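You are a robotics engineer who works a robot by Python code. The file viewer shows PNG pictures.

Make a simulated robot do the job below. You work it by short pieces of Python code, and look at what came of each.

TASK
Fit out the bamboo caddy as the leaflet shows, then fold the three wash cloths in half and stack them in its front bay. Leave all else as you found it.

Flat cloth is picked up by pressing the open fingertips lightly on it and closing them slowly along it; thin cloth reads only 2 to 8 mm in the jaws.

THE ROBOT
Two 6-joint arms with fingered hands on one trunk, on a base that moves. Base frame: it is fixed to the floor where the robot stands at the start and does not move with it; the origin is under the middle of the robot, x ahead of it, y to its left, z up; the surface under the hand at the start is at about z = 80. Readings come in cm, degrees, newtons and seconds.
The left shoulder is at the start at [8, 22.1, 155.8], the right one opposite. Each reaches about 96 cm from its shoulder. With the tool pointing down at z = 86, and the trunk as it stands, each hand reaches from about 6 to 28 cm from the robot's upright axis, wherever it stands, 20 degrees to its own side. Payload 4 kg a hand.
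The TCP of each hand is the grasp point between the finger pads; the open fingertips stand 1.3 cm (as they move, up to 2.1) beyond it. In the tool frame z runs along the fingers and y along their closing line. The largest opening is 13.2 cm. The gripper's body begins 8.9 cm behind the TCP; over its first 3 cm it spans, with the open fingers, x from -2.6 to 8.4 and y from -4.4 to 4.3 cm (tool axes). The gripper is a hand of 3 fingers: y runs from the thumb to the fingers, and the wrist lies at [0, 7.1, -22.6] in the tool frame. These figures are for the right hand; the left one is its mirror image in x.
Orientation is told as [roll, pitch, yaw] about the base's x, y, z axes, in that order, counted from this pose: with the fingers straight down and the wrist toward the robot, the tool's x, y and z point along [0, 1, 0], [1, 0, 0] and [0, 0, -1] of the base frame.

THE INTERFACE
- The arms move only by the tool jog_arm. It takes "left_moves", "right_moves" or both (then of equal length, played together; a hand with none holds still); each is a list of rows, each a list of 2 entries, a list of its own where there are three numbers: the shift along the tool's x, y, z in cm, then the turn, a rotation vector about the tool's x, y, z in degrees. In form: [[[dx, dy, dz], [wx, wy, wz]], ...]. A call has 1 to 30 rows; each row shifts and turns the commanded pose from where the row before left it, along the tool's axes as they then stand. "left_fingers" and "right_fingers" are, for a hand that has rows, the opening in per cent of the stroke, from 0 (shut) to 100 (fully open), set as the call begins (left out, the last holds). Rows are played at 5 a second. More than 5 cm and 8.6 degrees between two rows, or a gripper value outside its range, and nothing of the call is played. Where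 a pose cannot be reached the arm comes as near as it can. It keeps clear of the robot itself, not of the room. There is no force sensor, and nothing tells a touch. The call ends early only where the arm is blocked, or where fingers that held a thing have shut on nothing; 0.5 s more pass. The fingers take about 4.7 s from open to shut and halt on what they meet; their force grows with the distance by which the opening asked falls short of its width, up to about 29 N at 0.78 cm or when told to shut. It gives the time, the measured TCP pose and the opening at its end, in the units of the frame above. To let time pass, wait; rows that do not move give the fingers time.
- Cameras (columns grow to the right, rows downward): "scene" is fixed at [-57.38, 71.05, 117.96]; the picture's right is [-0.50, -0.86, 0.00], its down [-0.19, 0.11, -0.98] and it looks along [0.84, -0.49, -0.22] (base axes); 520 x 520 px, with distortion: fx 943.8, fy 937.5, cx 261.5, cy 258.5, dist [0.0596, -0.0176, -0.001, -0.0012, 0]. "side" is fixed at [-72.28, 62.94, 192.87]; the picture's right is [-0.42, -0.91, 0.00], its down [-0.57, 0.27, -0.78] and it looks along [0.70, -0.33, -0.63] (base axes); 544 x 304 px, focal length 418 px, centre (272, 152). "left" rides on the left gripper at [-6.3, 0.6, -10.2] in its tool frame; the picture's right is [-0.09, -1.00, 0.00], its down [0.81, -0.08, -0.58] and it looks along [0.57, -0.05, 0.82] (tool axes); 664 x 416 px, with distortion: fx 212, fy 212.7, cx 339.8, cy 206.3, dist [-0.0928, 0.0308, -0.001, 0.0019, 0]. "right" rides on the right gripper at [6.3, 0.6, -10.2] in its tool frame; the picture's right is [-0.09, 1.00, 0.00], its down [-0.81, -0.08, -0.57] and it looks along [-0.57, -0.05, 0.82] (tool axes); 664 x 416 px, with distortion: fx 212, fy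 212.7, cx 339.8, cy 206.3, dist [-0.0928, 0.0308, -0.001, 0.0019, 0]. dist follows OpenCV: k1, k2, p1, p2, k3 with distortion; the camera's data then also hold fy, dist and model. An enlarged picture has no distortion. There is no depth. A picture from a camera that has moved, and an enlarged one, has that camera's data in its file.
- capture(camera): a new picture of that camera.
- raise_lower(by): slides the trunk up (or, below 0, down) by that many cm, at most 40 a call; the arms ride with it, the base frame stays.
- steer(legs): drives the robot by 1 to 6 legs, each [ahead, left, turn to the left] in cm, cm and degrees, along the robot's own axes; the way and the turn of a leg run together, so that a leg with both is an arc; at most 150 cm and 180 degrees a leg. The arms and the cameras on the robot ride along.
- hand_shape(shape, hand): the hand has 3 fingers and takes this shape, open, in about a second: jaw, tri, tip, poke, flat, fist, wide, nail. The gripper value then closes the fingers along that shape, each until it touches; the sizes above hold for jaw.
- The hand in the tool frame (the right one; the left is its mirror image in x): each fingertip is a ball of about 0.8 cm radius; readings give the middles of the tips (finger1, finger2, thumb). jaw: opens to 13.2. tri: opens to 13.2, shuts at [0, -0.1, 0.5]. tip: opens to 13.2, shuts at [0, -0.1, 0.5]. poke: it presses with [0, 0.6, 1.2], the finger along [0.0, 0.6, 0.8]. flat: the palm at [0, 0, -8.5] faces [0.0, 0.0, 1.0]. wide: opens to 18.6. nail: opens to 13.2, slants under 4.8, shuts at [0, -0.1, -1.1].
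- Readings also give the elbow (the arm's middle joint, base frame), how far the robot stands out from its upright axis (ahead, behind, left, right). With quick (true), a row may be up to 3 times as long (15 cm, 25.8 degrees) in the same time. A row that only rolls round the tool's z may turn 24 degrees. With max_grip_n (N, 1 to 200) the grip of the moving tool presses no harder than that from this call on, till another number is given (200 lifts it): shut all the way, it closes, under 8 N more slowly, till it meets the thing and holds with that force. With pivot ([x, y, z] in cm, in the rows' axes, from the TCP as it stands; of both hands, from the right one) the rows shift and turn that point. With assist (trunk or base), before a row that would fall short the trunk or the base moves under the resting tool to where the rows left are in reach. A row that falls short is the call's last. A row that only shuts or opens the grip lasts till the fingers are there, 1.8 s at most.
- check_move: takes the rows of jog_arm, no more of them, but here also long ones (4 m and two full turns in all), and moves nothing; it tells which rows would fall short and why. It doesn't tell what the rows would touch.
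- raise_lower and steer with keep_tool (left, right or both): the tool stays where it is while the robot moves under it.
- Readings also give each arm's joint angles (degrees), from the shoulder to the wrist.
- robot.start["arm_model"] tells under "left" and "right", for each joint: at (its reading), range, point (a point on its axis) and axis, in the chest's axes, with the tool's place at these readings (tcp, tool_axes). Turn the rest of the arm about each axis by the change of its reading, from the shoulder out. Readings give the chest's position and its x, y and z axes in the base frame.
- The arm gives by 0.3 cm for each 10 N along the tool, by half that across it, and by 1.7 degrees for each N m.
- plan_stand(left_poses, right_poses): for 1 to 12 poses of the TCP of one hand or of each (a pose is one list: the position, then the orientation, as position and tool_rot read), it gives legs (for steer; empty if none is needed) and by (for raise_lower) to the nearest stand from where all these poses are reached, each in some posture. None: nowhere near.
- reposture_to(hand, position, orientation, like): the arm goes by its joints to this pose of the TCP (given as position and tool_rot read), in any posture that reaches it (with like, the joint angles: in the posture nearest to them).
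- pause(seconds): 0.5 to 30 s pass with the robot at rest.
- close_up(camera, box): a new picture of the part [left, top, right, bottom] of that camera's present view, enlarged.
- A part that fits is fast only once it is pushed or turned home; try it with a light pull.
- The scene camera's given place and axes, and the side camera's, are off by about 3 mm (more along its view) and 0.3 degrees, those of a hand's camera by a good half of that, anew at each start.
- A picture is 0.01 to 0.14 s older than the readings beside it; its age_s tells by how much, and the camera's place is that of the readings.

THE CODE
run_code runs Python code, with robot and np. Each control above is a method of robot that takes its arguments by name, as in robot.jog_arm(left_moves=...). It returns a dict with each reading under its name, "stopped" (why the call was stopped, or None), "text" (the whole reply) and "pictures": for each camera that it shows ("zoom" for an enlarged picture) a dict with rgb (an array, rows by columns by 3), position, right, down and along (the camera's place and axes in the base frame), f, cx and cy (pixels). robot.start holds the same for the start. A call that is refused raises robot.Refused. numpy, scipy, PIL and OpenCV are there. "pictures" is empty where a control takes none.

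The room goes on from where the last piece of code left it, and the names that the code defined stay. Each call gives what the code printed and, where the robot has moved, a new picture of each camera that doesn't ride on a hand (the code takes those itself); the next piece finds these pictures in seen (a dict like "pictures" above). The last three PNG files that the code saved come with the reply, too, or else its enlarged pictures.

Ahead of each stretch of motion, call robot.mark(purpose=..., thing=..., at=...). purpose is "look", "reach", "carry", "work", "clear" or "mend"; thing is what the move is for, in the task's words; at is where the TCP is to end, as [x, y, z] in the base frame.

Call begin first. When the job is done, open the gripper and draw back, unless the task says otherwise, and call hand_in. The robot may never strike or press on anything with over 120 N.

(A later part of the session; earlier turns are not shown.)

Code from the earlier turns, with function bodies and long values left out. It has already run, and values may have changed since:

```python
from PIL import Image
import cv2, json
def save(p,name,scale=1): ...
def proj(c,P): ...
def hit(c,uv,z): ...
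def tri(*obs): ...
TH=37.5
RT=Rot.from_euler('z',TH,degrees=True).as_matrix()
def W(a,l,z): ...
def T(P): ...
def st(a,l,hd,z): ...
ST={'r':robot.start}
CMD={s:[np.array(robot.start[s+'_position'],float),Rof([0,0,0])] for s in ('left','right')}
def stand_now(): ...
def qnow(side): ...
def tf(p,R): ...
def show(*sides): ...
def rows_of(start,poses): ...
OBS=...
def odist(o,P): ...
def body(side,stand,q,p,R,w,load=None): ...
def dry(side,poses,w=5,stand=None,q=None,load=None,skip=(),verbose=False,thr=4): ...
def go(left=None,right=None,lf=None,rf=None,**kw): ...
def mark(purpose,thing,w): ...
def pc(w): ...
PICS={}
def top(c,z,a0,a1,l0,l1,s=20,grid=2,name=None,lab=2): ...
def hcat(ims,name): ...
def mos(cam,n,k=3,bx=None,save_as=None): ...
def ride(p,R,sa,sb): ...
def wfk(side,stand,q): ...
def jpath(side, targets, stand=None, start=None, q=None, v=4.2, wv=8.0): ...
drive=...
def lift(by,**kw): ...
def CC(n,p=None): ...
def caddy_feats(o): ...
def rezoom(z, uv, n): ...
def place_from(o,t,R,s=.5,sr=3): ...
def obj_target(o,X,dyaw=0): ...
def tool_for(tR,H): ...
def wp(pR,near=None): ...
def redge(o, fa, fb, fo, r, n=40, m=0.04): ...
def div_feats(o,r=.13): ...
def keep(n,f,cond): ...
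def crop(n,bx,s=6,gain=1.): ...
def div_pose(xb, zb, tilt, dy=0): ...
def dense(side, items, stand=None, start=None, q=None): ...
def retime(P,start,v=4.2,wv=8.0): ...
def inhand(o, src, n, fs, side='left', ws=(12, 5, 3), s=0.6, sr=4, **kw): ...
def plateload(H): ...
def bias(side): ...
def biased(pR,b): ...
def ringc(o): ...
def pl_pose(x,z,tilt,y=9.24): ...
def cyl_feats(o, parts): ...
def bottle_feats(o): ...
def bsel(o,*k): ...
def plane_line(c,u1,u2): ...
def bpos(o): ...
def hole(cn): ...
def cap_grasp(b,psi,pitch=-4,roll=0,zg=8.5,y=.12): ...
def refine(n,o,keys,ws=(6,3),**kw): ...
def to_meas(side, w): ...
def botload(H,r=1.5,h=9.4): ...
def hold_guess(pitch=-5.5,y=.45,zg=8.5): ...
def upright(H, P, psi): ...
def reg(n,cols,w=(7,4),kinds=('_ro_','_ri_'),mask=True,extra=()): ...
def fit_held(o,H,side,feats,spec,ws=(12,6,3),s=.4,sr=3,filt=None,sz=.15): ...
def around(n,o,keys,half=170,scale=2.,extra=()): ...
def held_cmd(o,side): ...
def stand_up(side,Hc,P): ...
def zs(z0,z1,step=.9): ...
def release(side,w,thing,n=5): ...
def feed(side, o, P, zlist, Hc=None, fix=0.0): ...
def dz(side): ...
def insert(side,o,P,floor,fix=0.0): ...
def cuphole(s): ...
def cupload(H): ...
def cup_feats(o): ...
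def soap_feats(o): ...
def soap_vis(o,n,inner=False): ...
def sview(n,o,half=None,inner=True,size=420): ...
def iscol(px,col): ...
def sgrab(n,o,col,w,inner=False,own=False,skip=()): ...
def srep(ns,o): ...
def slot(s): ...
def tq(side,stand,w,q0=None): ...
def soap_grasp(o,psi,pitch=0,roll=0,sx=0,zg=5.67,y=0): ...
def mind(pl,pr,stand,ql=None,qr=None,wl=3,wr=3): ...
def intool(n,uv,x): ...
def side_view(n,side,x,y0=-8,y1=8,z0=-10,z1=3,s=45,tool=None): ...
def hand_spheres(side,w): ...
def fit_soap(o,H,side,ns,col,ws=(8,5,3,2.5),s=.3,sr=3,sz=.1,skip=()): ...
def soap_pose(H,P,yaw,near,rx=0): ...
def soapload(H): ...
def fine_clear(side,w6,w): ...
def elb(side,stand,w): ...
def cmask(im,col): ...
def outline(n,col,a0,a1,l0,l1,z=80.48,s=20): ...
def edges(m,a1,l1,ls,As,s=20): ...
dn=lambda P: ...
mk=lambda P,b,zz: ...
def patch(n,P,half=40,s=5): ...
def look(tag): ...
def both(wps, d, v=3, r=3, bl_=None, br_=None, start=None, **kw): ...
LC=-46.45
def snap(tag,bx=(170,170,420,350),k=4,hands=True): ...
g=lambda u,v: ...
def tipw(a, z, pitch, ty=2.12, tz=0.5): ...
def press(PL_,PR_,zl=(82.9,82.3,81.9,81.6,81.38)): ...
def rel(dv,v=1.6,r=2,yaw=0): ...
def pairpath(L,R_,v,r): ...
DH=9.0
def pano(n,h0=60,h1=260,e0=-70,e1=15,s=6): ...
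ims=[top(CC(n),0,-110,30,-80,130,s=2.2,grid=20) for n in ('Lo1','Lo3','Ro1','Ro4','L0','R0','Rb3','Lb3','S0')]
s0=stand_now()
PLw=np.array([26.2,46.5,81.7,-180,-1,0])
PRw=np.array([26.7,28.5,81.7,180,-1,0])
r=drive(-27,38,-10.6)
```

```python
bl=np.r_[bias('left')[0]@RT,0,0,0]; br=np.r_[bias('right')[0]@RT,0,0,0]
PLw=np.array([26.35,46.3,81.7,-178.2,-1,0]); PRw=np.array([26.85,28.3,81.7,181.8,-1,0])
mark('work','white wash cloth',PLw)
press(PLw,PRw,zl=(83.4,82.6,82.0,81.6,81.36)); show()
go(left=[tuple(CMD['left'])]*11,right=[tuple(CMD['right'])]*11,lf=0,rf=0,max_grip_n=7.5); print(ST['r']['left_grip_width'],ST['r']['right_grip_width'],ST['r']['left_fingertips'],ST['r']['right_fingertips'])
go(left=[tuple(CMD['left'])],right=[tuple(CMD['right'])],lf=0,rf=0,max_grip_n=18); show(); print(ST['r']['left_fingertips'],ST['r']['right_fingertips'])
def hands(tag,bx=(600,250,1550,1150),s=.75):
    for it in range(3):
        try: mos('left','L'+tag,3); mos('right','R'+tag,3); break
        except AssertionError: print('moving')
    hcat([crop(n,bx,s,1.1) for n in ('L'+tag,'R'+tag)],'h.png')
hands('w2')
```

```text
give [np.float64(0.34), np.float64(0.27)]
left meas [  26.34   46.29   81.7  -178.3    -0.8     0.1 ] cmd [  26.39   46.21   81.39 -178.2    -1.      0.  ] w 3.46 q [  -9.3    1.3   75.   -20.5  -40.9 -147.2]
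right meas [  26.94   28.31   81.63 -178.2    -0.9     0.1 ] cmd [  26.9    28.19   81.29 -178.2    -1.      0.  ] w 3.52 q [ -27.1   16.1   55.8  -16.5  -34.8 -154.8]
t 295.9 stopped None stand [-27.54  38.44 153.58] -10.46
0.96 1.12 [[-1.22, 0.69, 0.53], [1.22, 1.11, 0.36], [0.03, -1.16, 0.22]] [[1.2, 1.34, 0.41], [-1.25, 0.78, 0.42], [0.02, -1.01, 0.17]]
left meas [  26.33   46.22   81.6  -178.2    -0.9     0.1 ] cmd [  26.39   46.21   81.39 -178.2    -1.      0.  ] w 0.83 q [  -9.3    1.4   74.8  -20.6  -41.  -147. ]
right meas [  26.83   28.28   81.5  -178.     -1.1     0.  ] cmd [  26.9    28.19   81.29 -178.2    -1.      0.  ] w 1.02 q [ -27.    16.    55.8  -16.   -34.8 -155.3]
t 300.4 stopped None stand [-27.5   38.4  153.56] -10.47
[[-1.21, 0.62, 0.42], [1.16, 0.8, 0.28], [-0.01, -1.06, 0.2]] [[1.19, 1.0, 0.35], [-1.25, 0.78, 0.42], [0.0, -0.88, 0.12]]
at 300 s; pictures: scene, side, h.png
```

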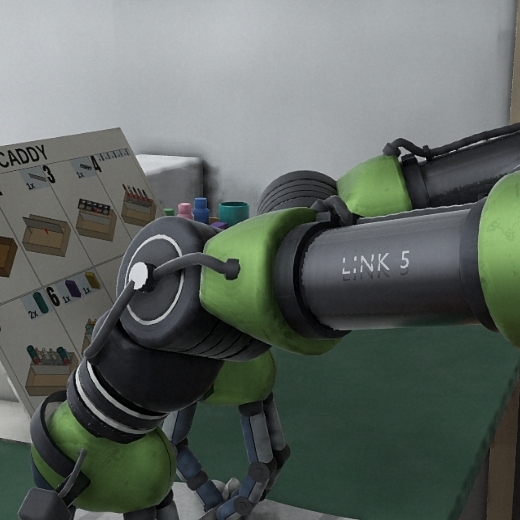

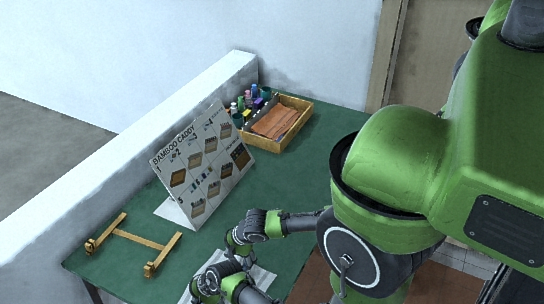

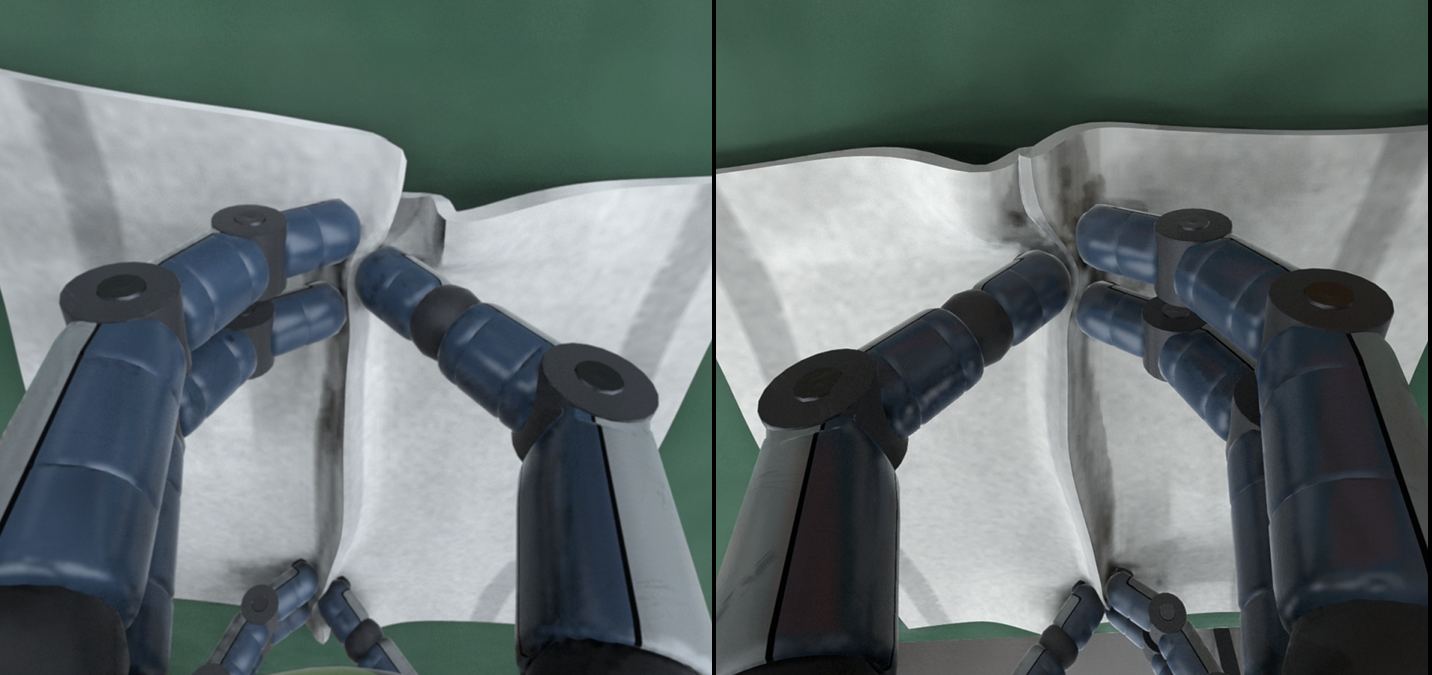

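```python
bl=br=np.zeros(6)
s0=stand_now(); S0_=T([s0[0],s0[1],0])[:2]; offv=S0_-np.array([6.8,-38.2]); print(offv)
wl=wp(CMD['left'],-180); wr=wp(CMD['right'],180)
pl,pr=pairpath([wl+[0,0,13.8,0,0,0]],[wr+[0,0,13.8,0,0,0]],1.7,4)
pl2,pr2=pairpath([wl+[0,0,14.2,0,0,0],(38+offv[0],LC+offv[1]+DH,95.8,-180,-1,0)],[wr+[0,0,14.2,0,0,0],(38+offv[0],LC+offv[1]-DH,95.8,180,-1,0)],2.3,3)
dry('left',pl2,w=1); dry('right',pr2,w=1); print(mind(pl2,pr2,s0))
mark('work','white wash cloth',wl+[0,0,13.8,0,0,0])
a,b=rel([(0,0,3.3)],v=1.2)
go(left=a,right=b); print(ST['r']['left_grip_width'],ST['r']['right_grip_width']); hands('w3')
```

```text
[-34.3  76.6]
left n 19 ikerr 0.00 margin (16.6, 5, 6) maxdq 5 qend [ -47.  -23.  121.  -33.  -77. -121.] {'table': (0.9, 0, 23)}
right n 19 ikerr 0.00 margin (8.8, 5, 8) maxdq 6 qend [ -27.  -26.  123.  -12.  -60. -161.] {'table': (0.8, 0, 23)}
[7.0, 7.0, 7.0, 7.0, 7.0, 7.0, 7.0, 7.1, 7.1, 7.0, 7.0, 7.0, 7.0, 7.0, 7.0, 7.0, 7.0, 7.0, 7.0]
0.8 0.99
at 303 s; pictures: scene, side, h.png
```

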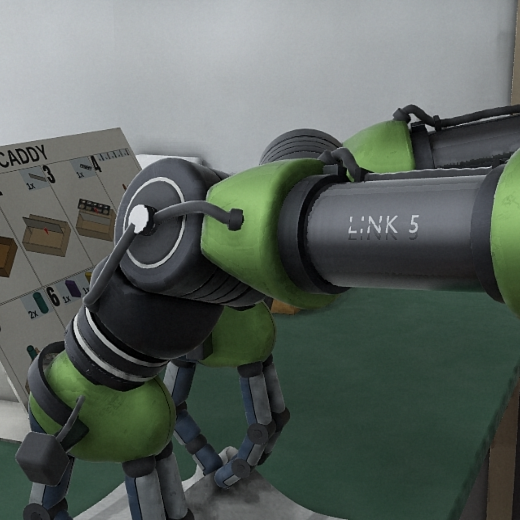

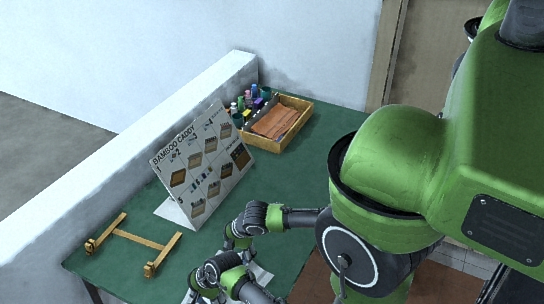

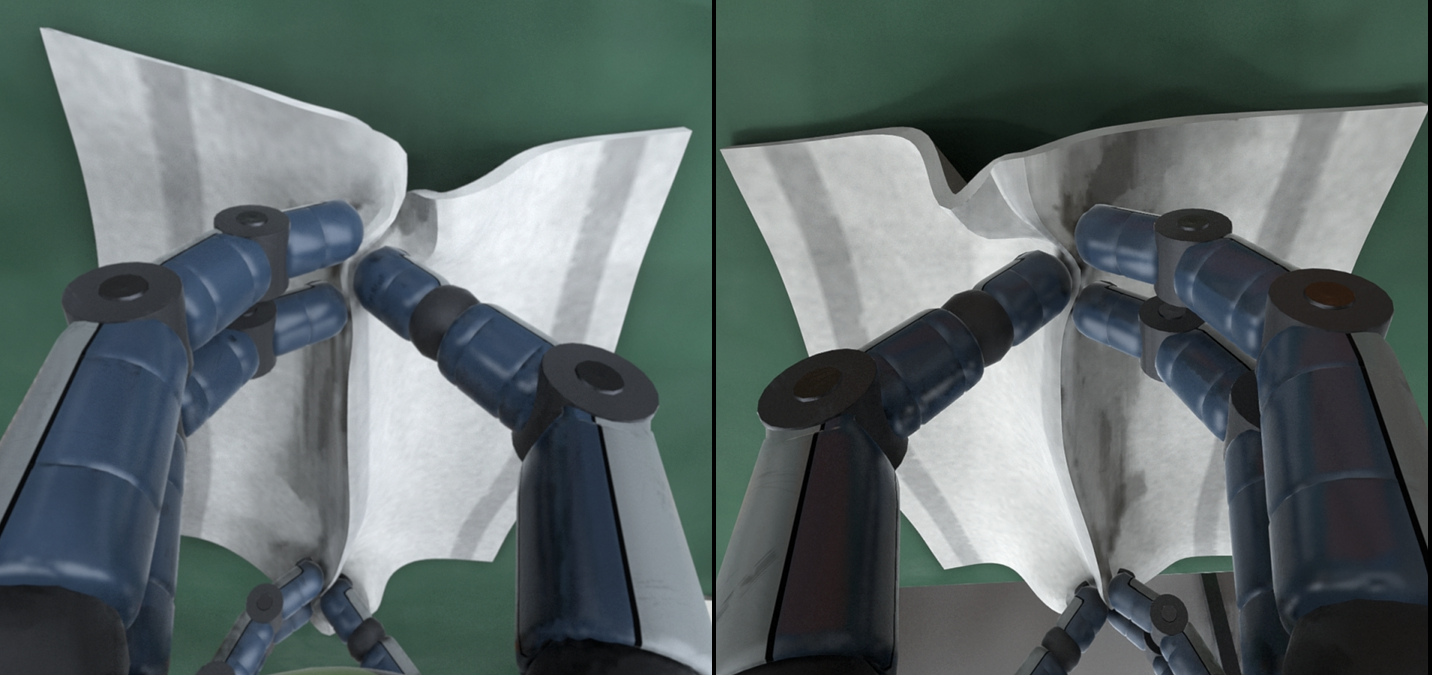

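```python
wl=wp(CMD['left'],-180); wr=wp(CMD['right'],180)
pl2,pr2=pairpath([wl+[0,0,11.2,0,0,0],(38+offv[0],LC+offv[1]+DH,96,-180,-1,0)],[wr+[0,0,11.2,0,0,0],(38+offv[0],LC+offv[1]-DH,96,180,-1,0)],2.3,3)
mark('carry','white wash cloth',(55,LC+DH,86.3))
go(left=pl2,right=pr2); show()
hands('w4',bx=(750,150,1400,1150),s=1)
```

```text
left meas [  3.59  39.18  96.06 179.8   -1.     0.1 ] cmd [   3.7    39.15   96.   -180.     -1.      0.  ] w 0.8 q [ -47.4  -23.7  121.8  -33.   -76.9 -120.8]
right meas [   3.64   21.25   96.04 -179.9    -1.1     0.1 ] cmd [  3.7   21.15  96.   180.    -1.     0.  ] w 0.99 q [ -27.3  -26.4  123.5  -12.2  -60.  -160.7]
t 307.2 stopped None stand [-27.58  38.38 153.55] -10.47
moving
at 308 s; pictures: scene, side, h.png
```

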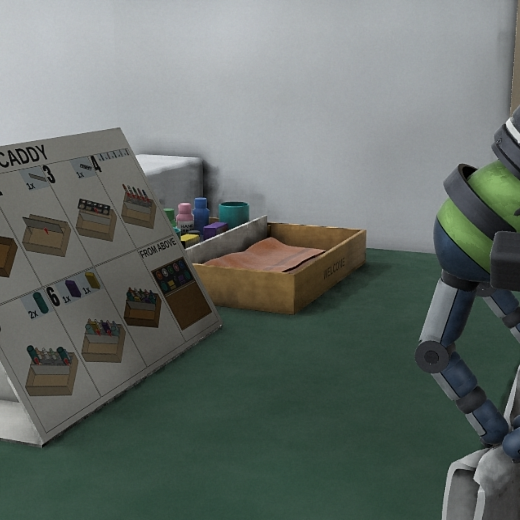

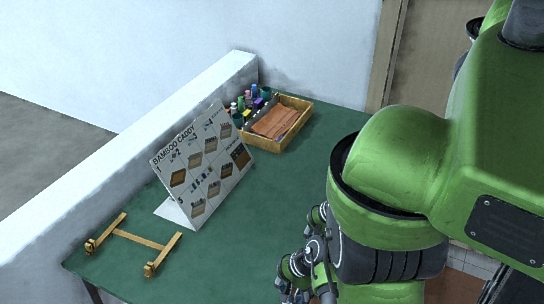

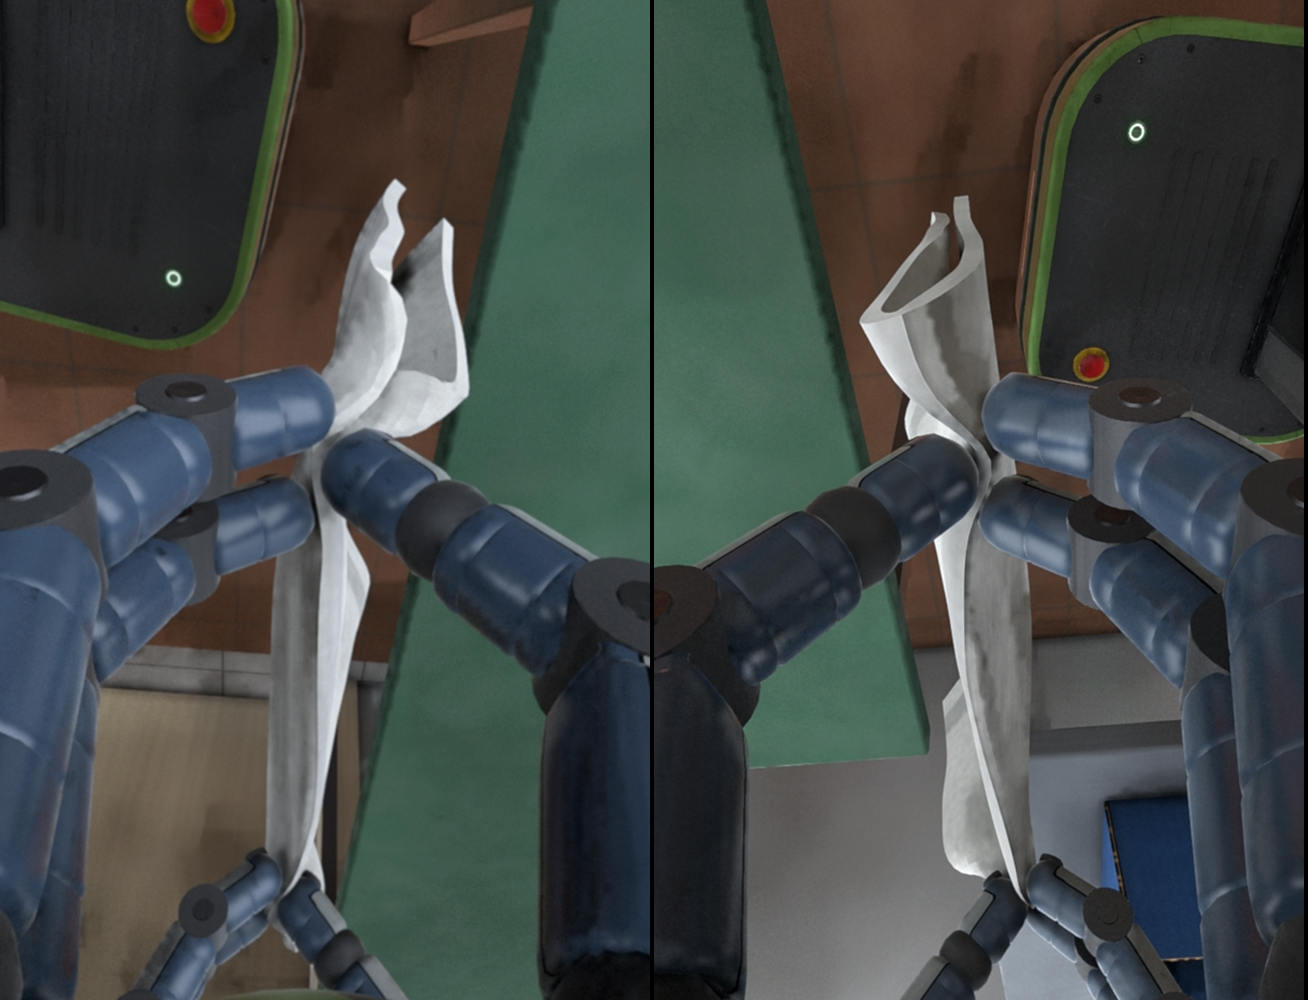

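```python
print('leg foot',T(hit(CC('Lw4'),np.array([750+412,150+40.]),0)))
r=drive(6.8,-38.2,-10.4); show()
snap('w5',bx=(290,160,440,320),k=6,hands=False); hands('w5',bx=(750,150,1400,1150),s=1); save(PICS['Cw5'],'c.png',1.1)
```

```text
leg foot [12.81 49.3   0.  ]
left meas [ 37.71 -38.41  95.98 179.5   -1.1    0.  ] cmd [ 37.71 -38.41  95.98 179.5   -1.1    0.  ] w 0.8 q [ -47.3  -23.8  121.8  -33.   -76.9 -120.9]
right meas [ 37.62 -56.38  95.98 179.8   -1.2    0.  ] cmd [ 37.62 -56.38  95.98 179.8   -1.2    0.  ] w 0.99 q [ -27.5  -26.4  123.6  -12.2  -60.  -160.5]
t 312.1 stopped None stand [  6.64 -39.22 153.55] -10.76
at 313 s; pictures: scene, side, h.png, c.png
```

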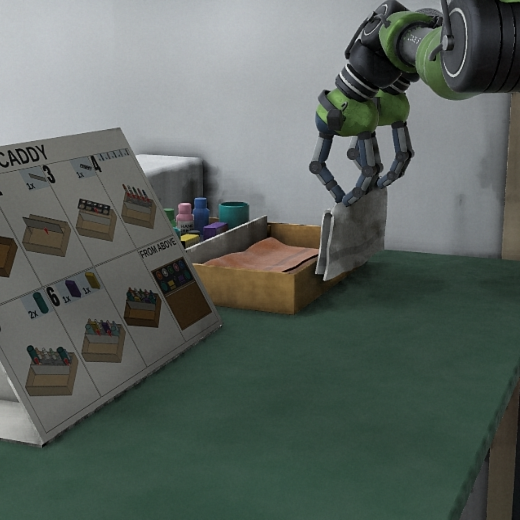

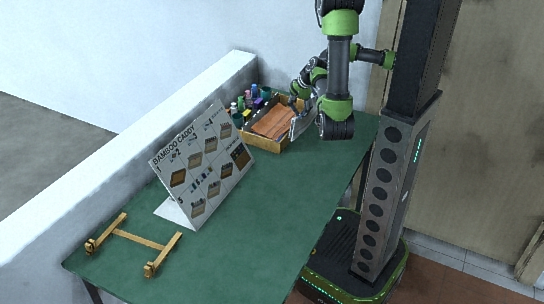

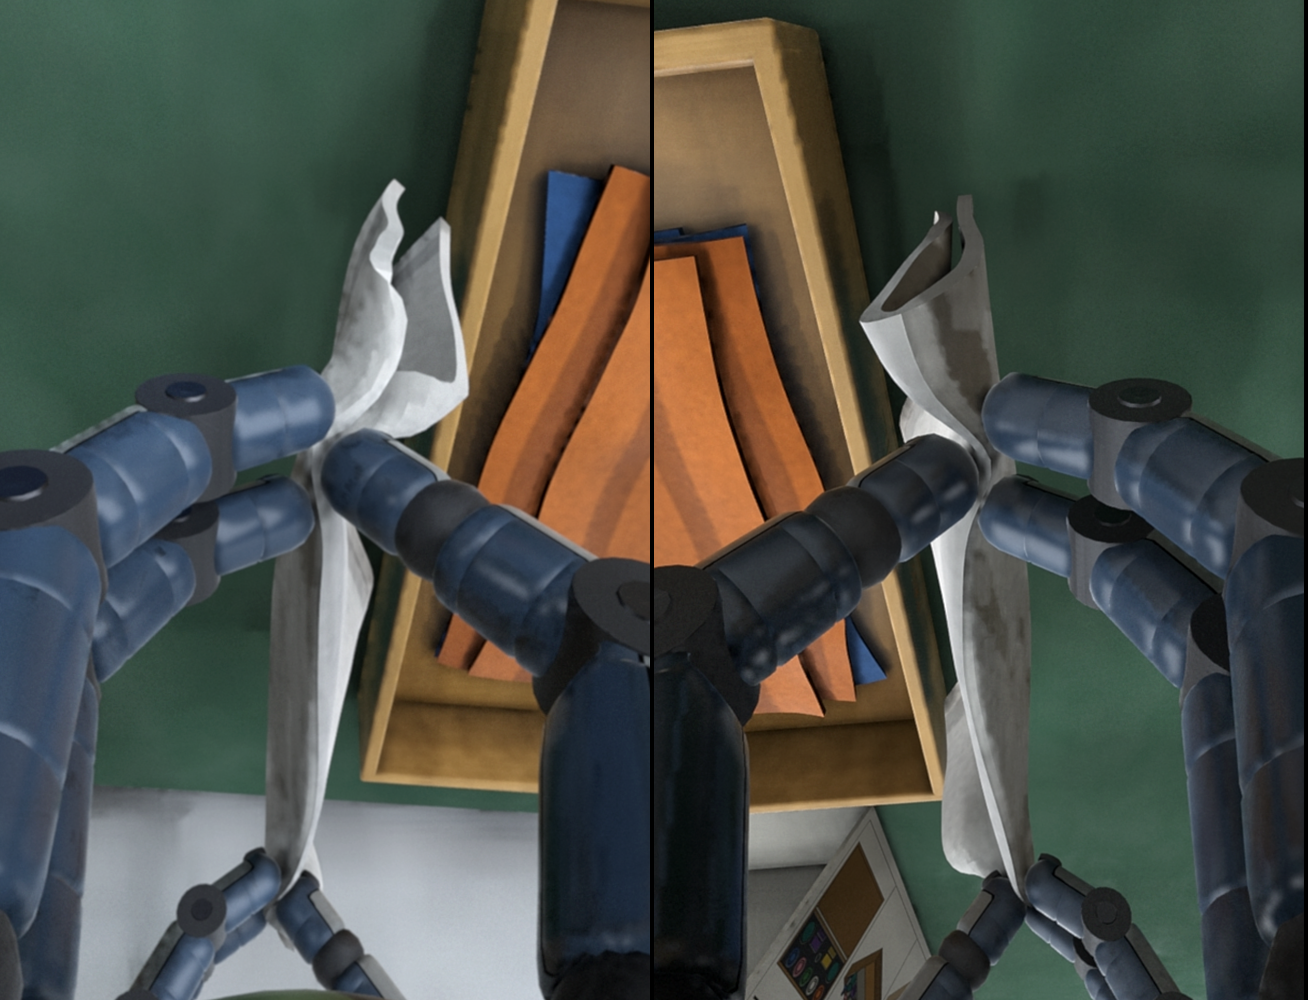

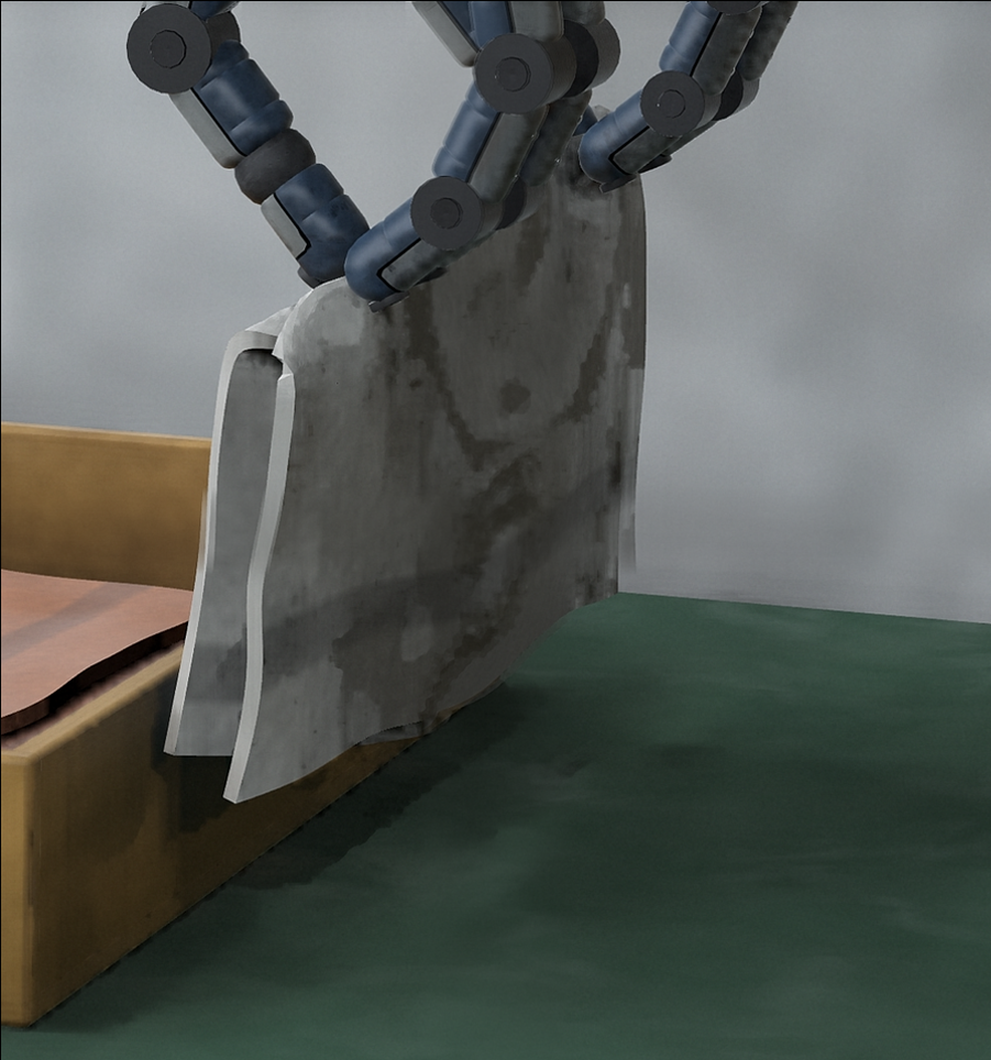

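```python
c=CC('Cw5'); cl=CC('Lw5'); cr=CC('Rw5')
for nm,us,cam,uh in (('near L',(230,800),cl,(750+398,150+183)),('far L',(168,752),cl,(750+446,150+220)),('near R',(633,572),cr,(750+965-654,150+196))):
    P,e=tri((c,np.array(us)/1.1),(cam,np.array(uh,float))); print(nm,T(P),e)
LW=LC-.1
SW=[(43.5,LW,93.6,0),(50.5,LW,90.3,1),(54.2,LW,88.3,2),(55.1,LW,86.0,2)]
p2,p3=both(SW,DH,v=1.5,wv=4); print(len(p2),len(p3))
dry('left',p2,w=1); dry('right',p3,w=1); print([fine_clear('left',wp(p,-180),1).get('div') for p in p2[-5:]],fine_clear('left',wp(p2[-1],-180),2.4))
r=robot.check_move(left_moves=rows_of(CMD['left'],p2),right_moves=rows_of(CMD['right'],p3)); print(r['text'][:100])
if r['text'].startswith('every row'):
    mark('carry','white wash cloth',(55.1,LW+DH,86))
    go(left=p2,right=p3); show()
    snap('w6')
    hcat([top(CC('Lw6'),83.8,41,61,-42,-30,s=36,grid=1),top(CC('Rw6'),83.8,41,61,-63,-51,s=36,grid=1)],'t.png')
```

```text
near L [ 39.43 -34.66  83.84] [0.04 0.04]
far L [ 41.09 -35.44  84.58] [0.03 0.03]
near R [ 37.22 -59.37  84.27] [0.29 0.29]
16 16
left n 16 ikerr 0.00 margin (26.0, 2, 0) maxdq 3 qend [ -22.   -5.   89.  -28.  -50. -135.] {'divider': (1.1, 15, 11), 'plate': (3.8, 15, 17), 'cupL': (2.1, 15, 8)}
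right n 16 ikerr 0.00 margin (7.3, 5, 12) maxdq 4 qend [ -21.    0.   83.  -11.  -42. -164.] {'divider': (1.1, 15, 11), 'plate': (3.8, 15, 17), 'cupR': (1.9, 15, 8)}
[None, None, None, 1.42, 1.01] {'div': 0.6}
every row is in reach
left fingertips at the last pose, as now bent (base frame): [[65.2, 4.4, 85.6]
left meas [  55.05  -37.38   86.05 -180.      2.      0.  ] cmd [  55.1   -37.55   86.   -180.      2.      0.  ] w 0.8 q [ -22.5   -5.5   89.3  -28.5  -50.4 -134.9]
right meas [ 55.04 -55.38  86.15 179.9    2.1    0.  ] cmd [ 55.1  -55.55  86.   180.     2.     0.  ] w 0.99 q [ -21.4   -0.5   84.1  -10.6  -42.5 -164.1]
t 317.2 stopped None stand [  6.55 -38.93 153.56] -10.76
at 317 s; pictures: scene, side, h.png, c.png, t.png
```

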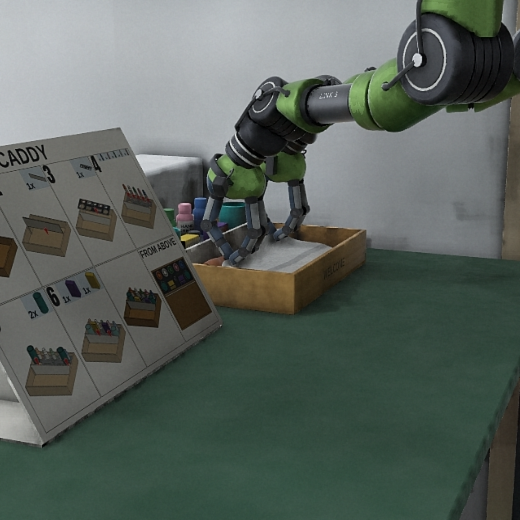

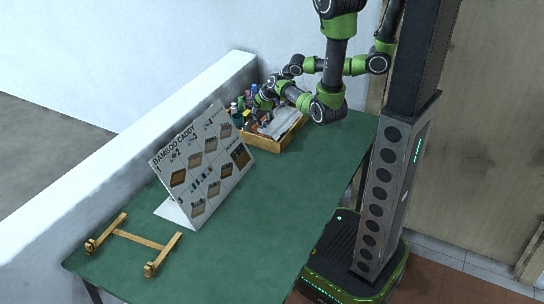

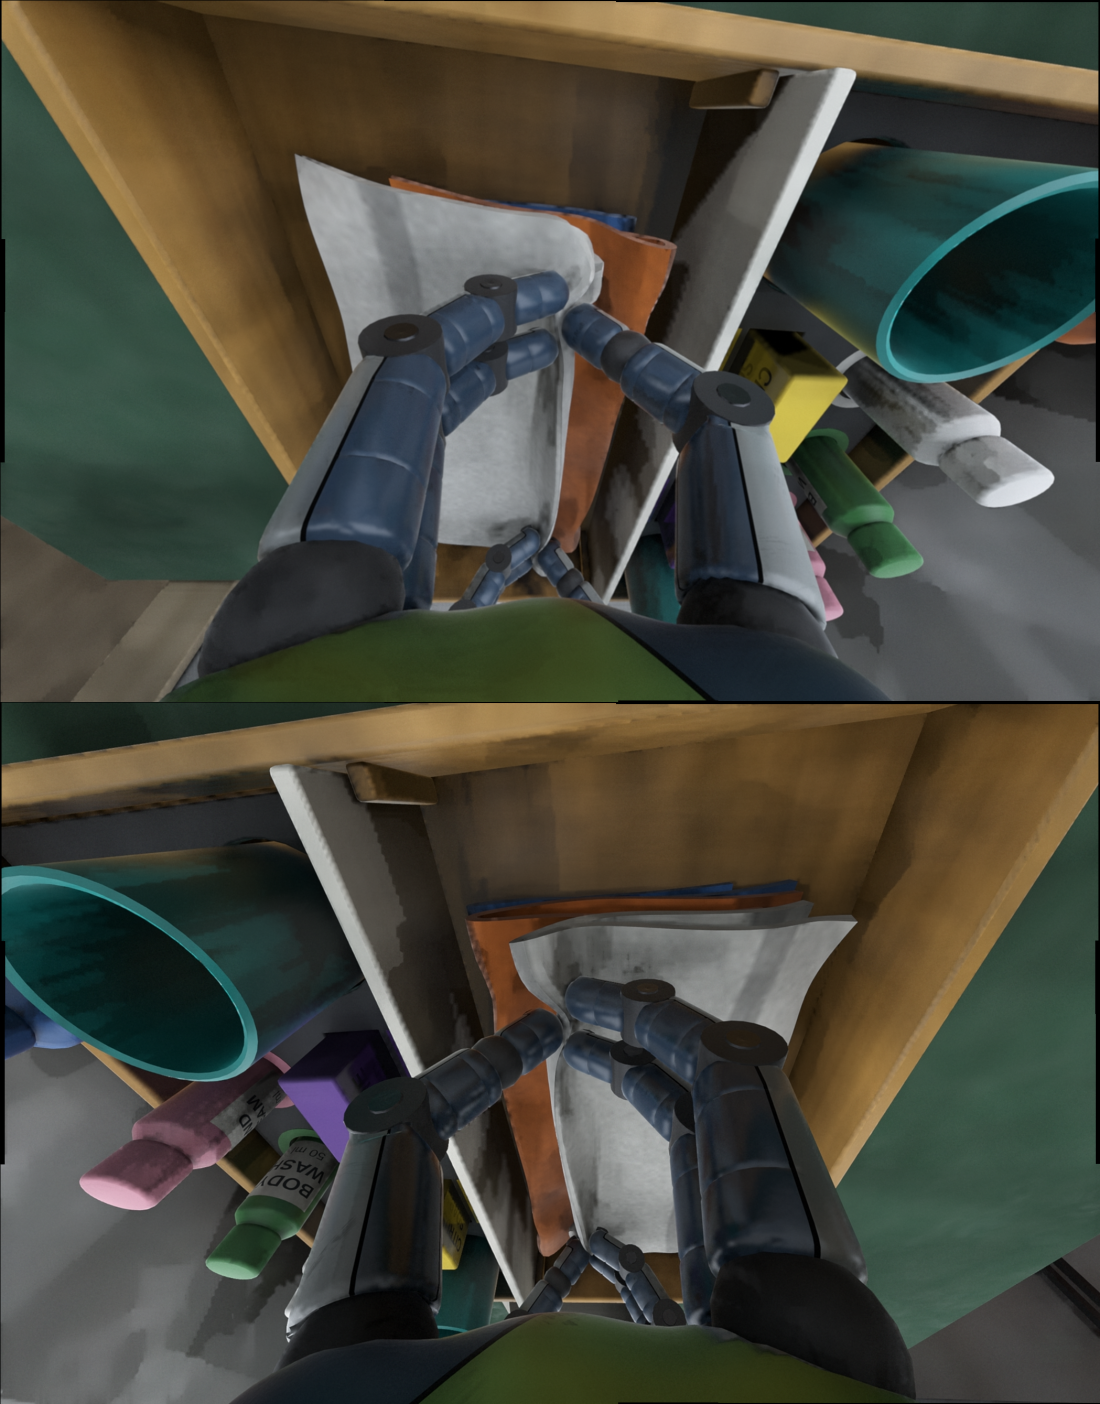

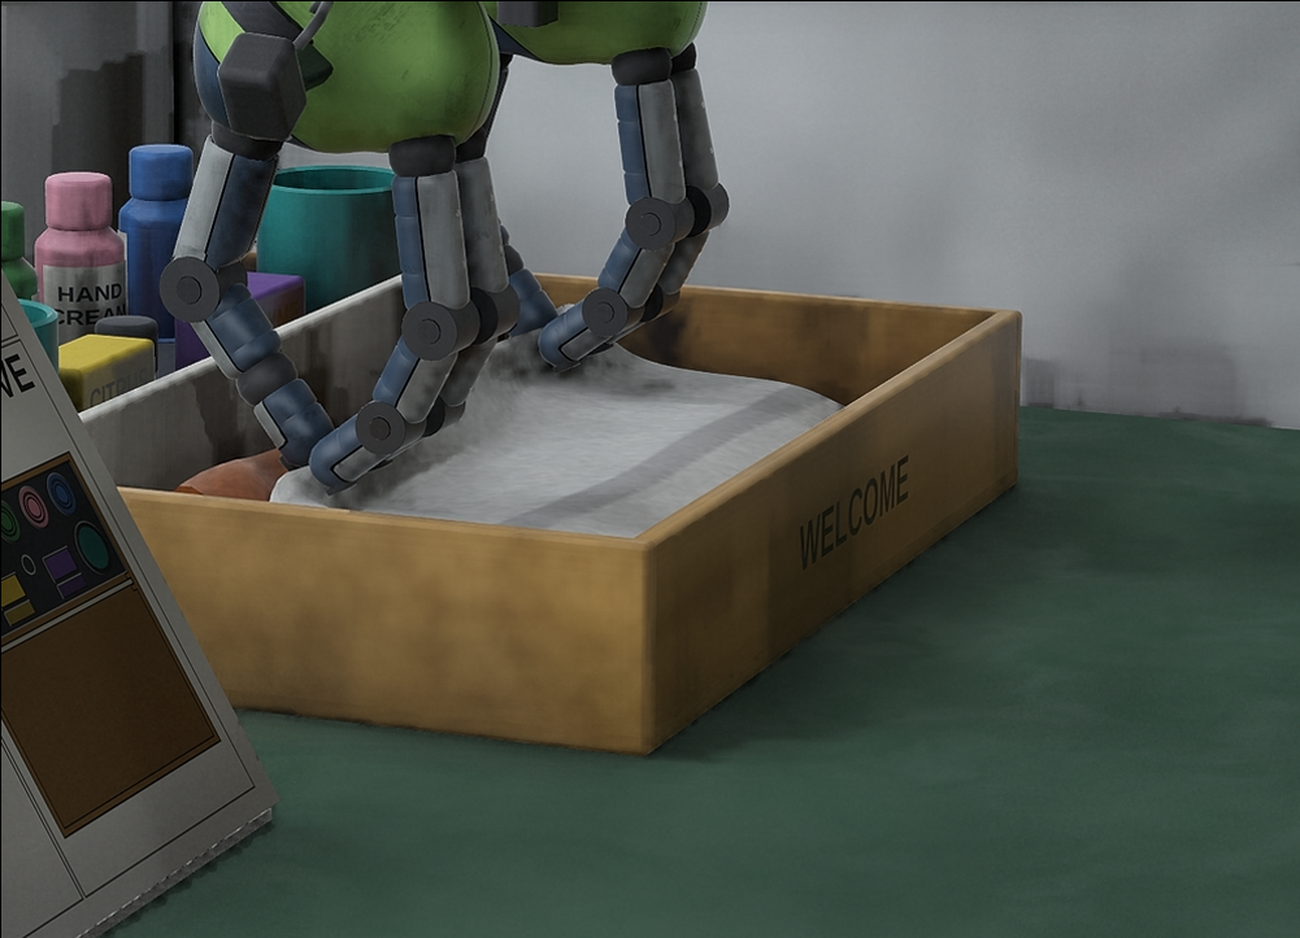

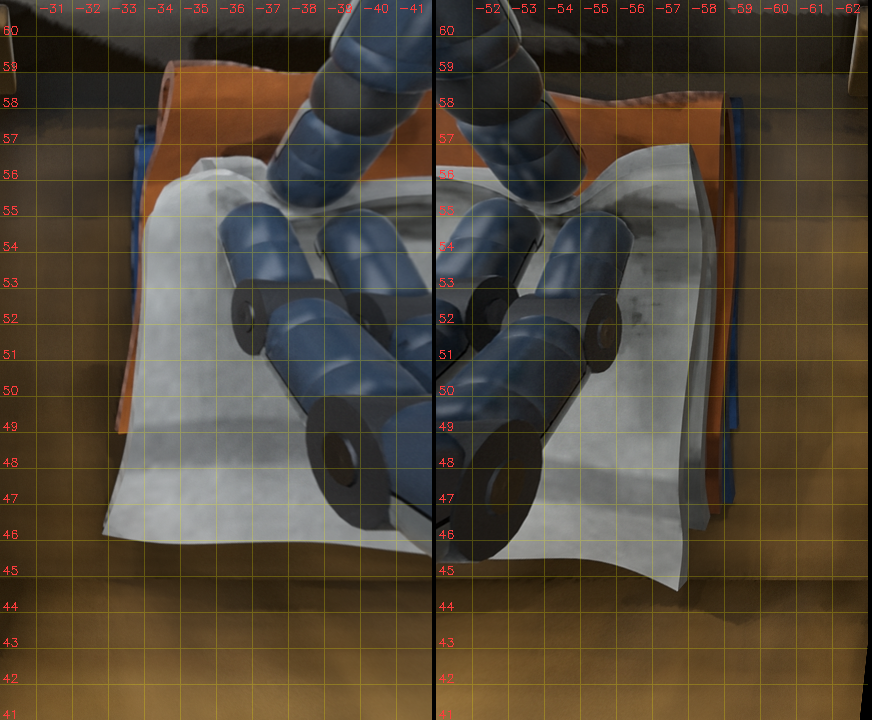

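```python
mark('clear','white wash cloth',(55.2,LW+DH,86.3))
a,b=both([(55.3,LW,86.3,5)],DH); print(fine_clear('left',wp(a[-1],-180),2.7))
go(left=a*5,right=b*5,lf=pc(2.7),rf=pc(2.7)); show()
snap('w7'); mos('side','Sw7',6,bx=(235,100,315,160)); save({'rgb':(PICS['Sw7']['rgb']*1.0).clip(0,255)},'s.png',2.2)
```

```text
{'div': 0.63}
left meas [  55.24  -37.38   86.33 -180.      4.8     0.  ] cmd [  55.3   -37.55   86.3  -180.      5.      0.  ] w 2.78 q [ -23.4   -6.6   90.2  -31.8  -48.8 -132. ]
right meas [ 55.2  -55.35  86.37 179.9    4.8    0.  ] cmd [ 55.3  -55.55  86.3  180.     5.     0.  ] w 2.82 q [ -21.7   -1.8   85.3  -12.2  -39.8 -162.7]
t 318.4 stopped None stand [  6.56 -38.92 153.55] -10.76
at 318 s; pictures: scene, side, h.png, c.png, s.png
```

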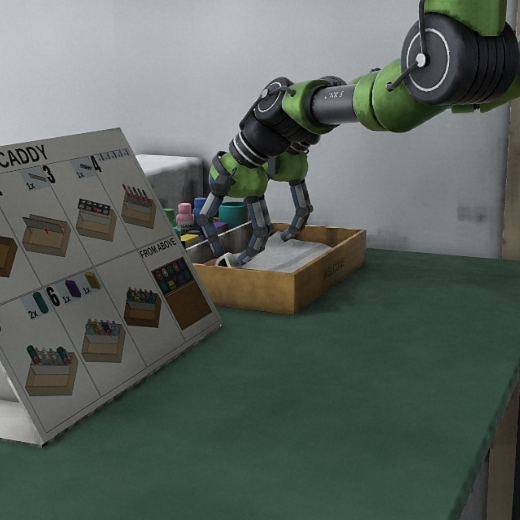

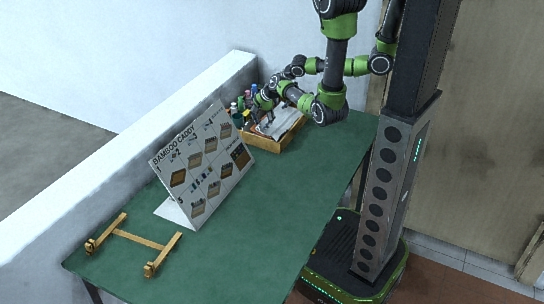

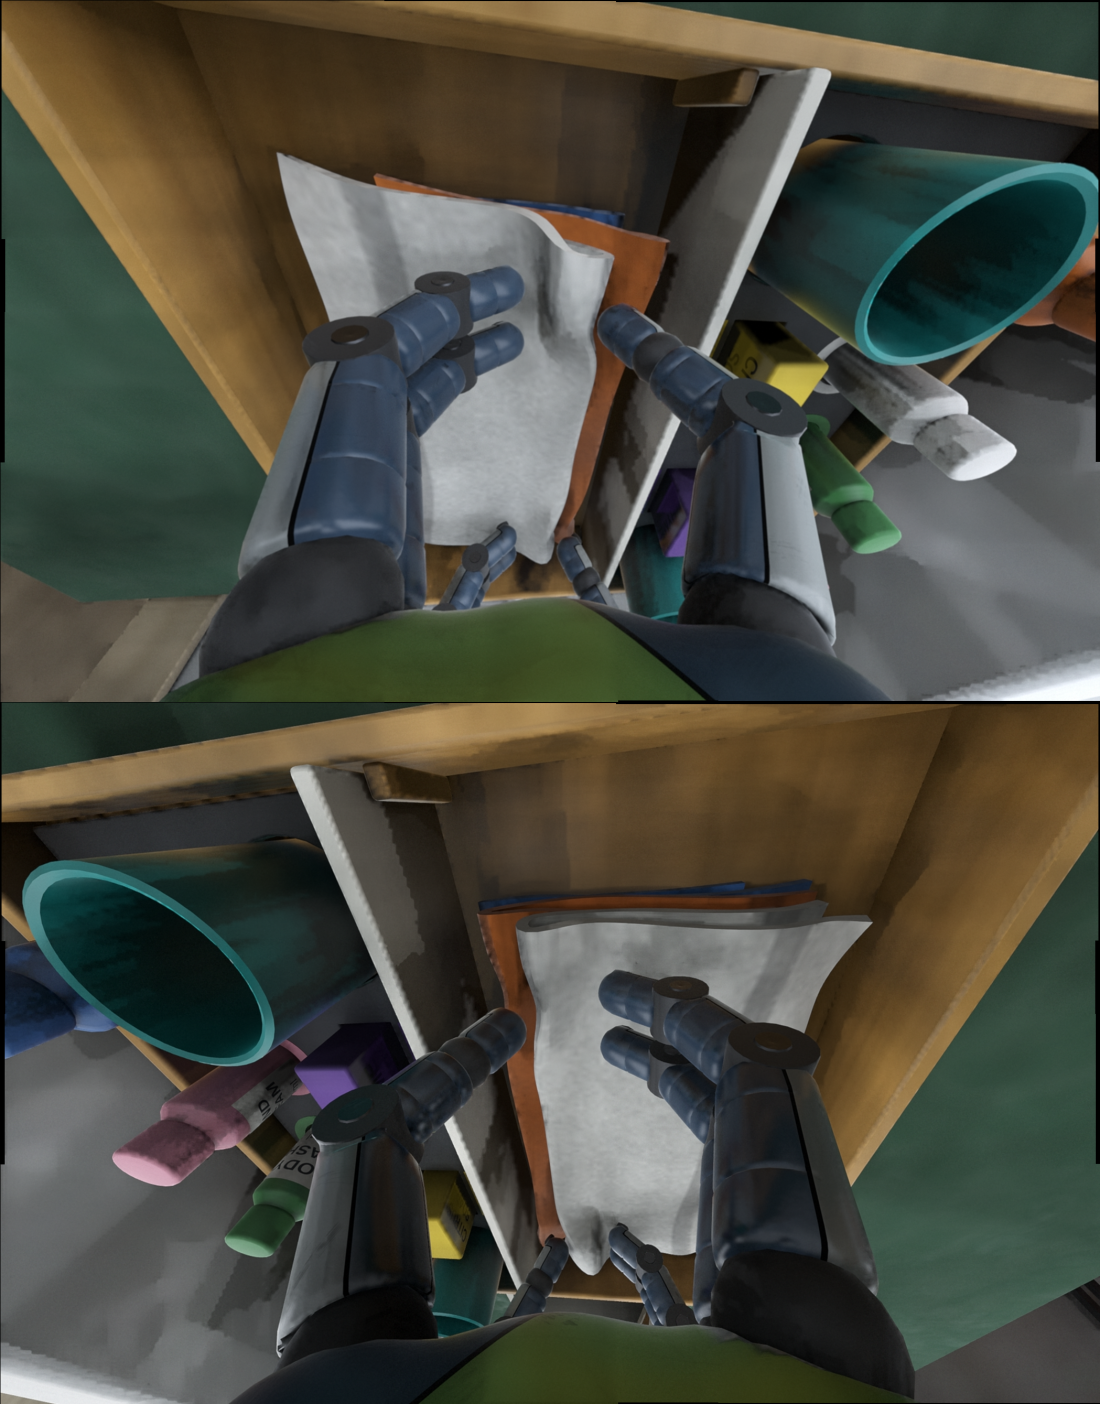

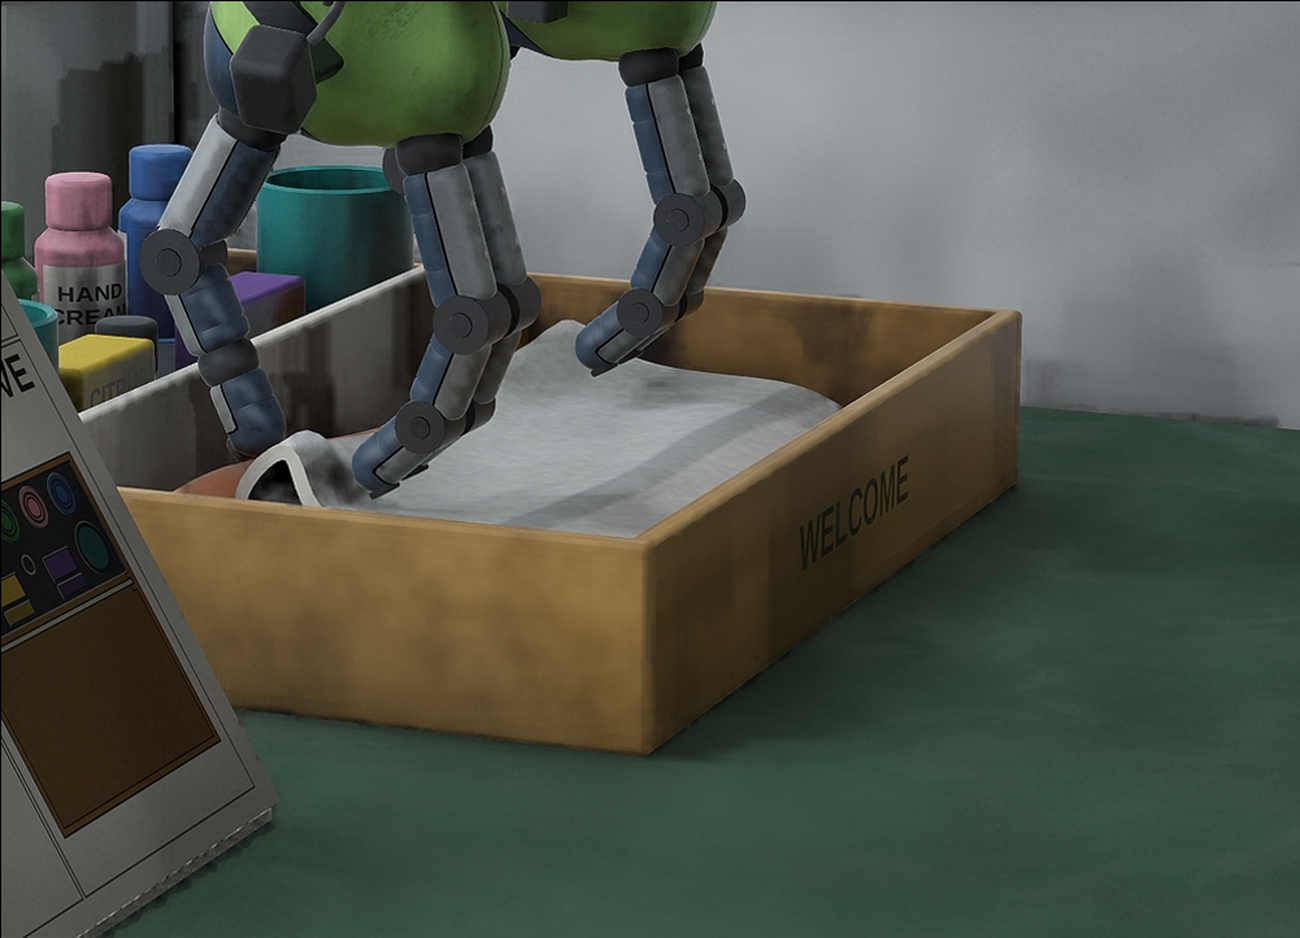

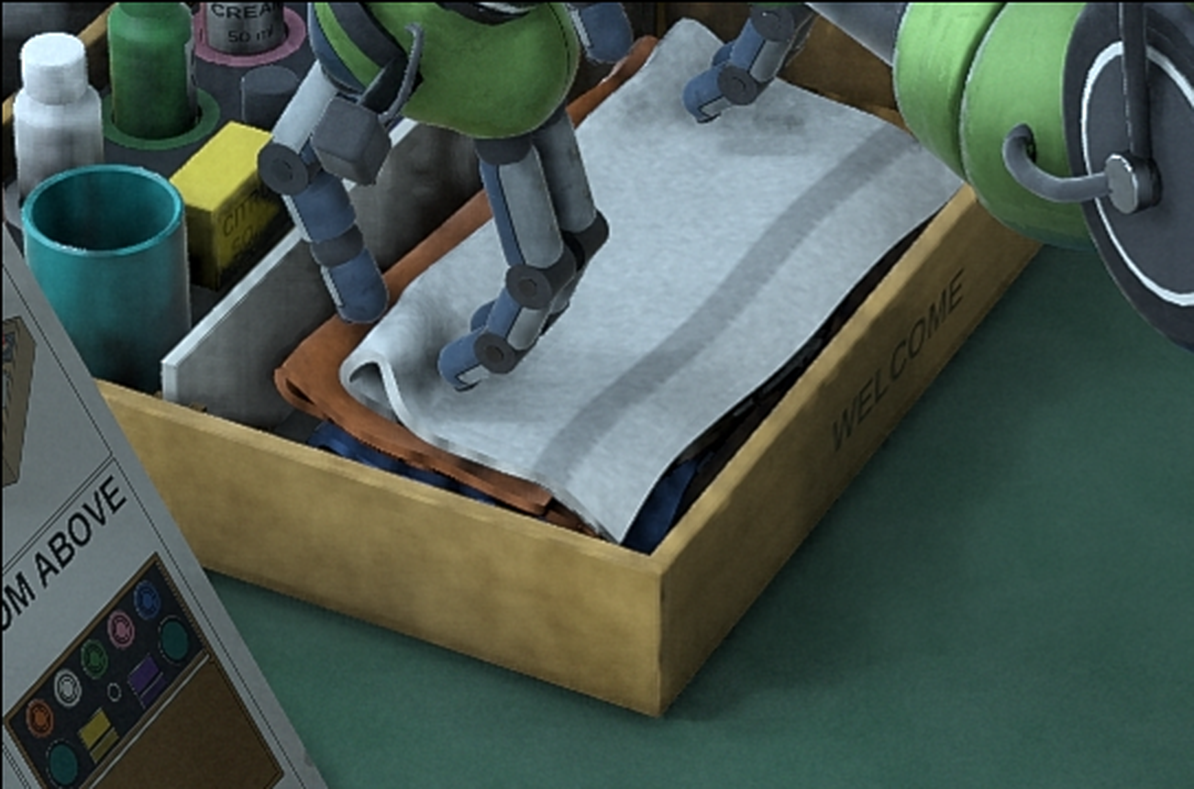

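```python
import inspect
show()
snap('z0')
```

```text
left meas [  55.24  -37.38   86.33 -180.      4.8     0.  ] cmd [  55.3   -37.55   86.3  -180.      5.      0.  ] w 2.78 q [ -23.4   -6.6   90.2  -31.8  -48.8 -132. ]
right meas [ 55.2  -55.35  86.37 179.9    4.8    0.  ] cmd [ 55.3  -55.55  86.3  180.     5.     0.  ] w 2.82 q [ -21.7   -1.8   85.3  -12.2  -39.8 -162.7]
t 318.4 stopped None stand [  6.56 -38.92 153.55] -10.76
at 318 s; pictures: h.png, c.png
```

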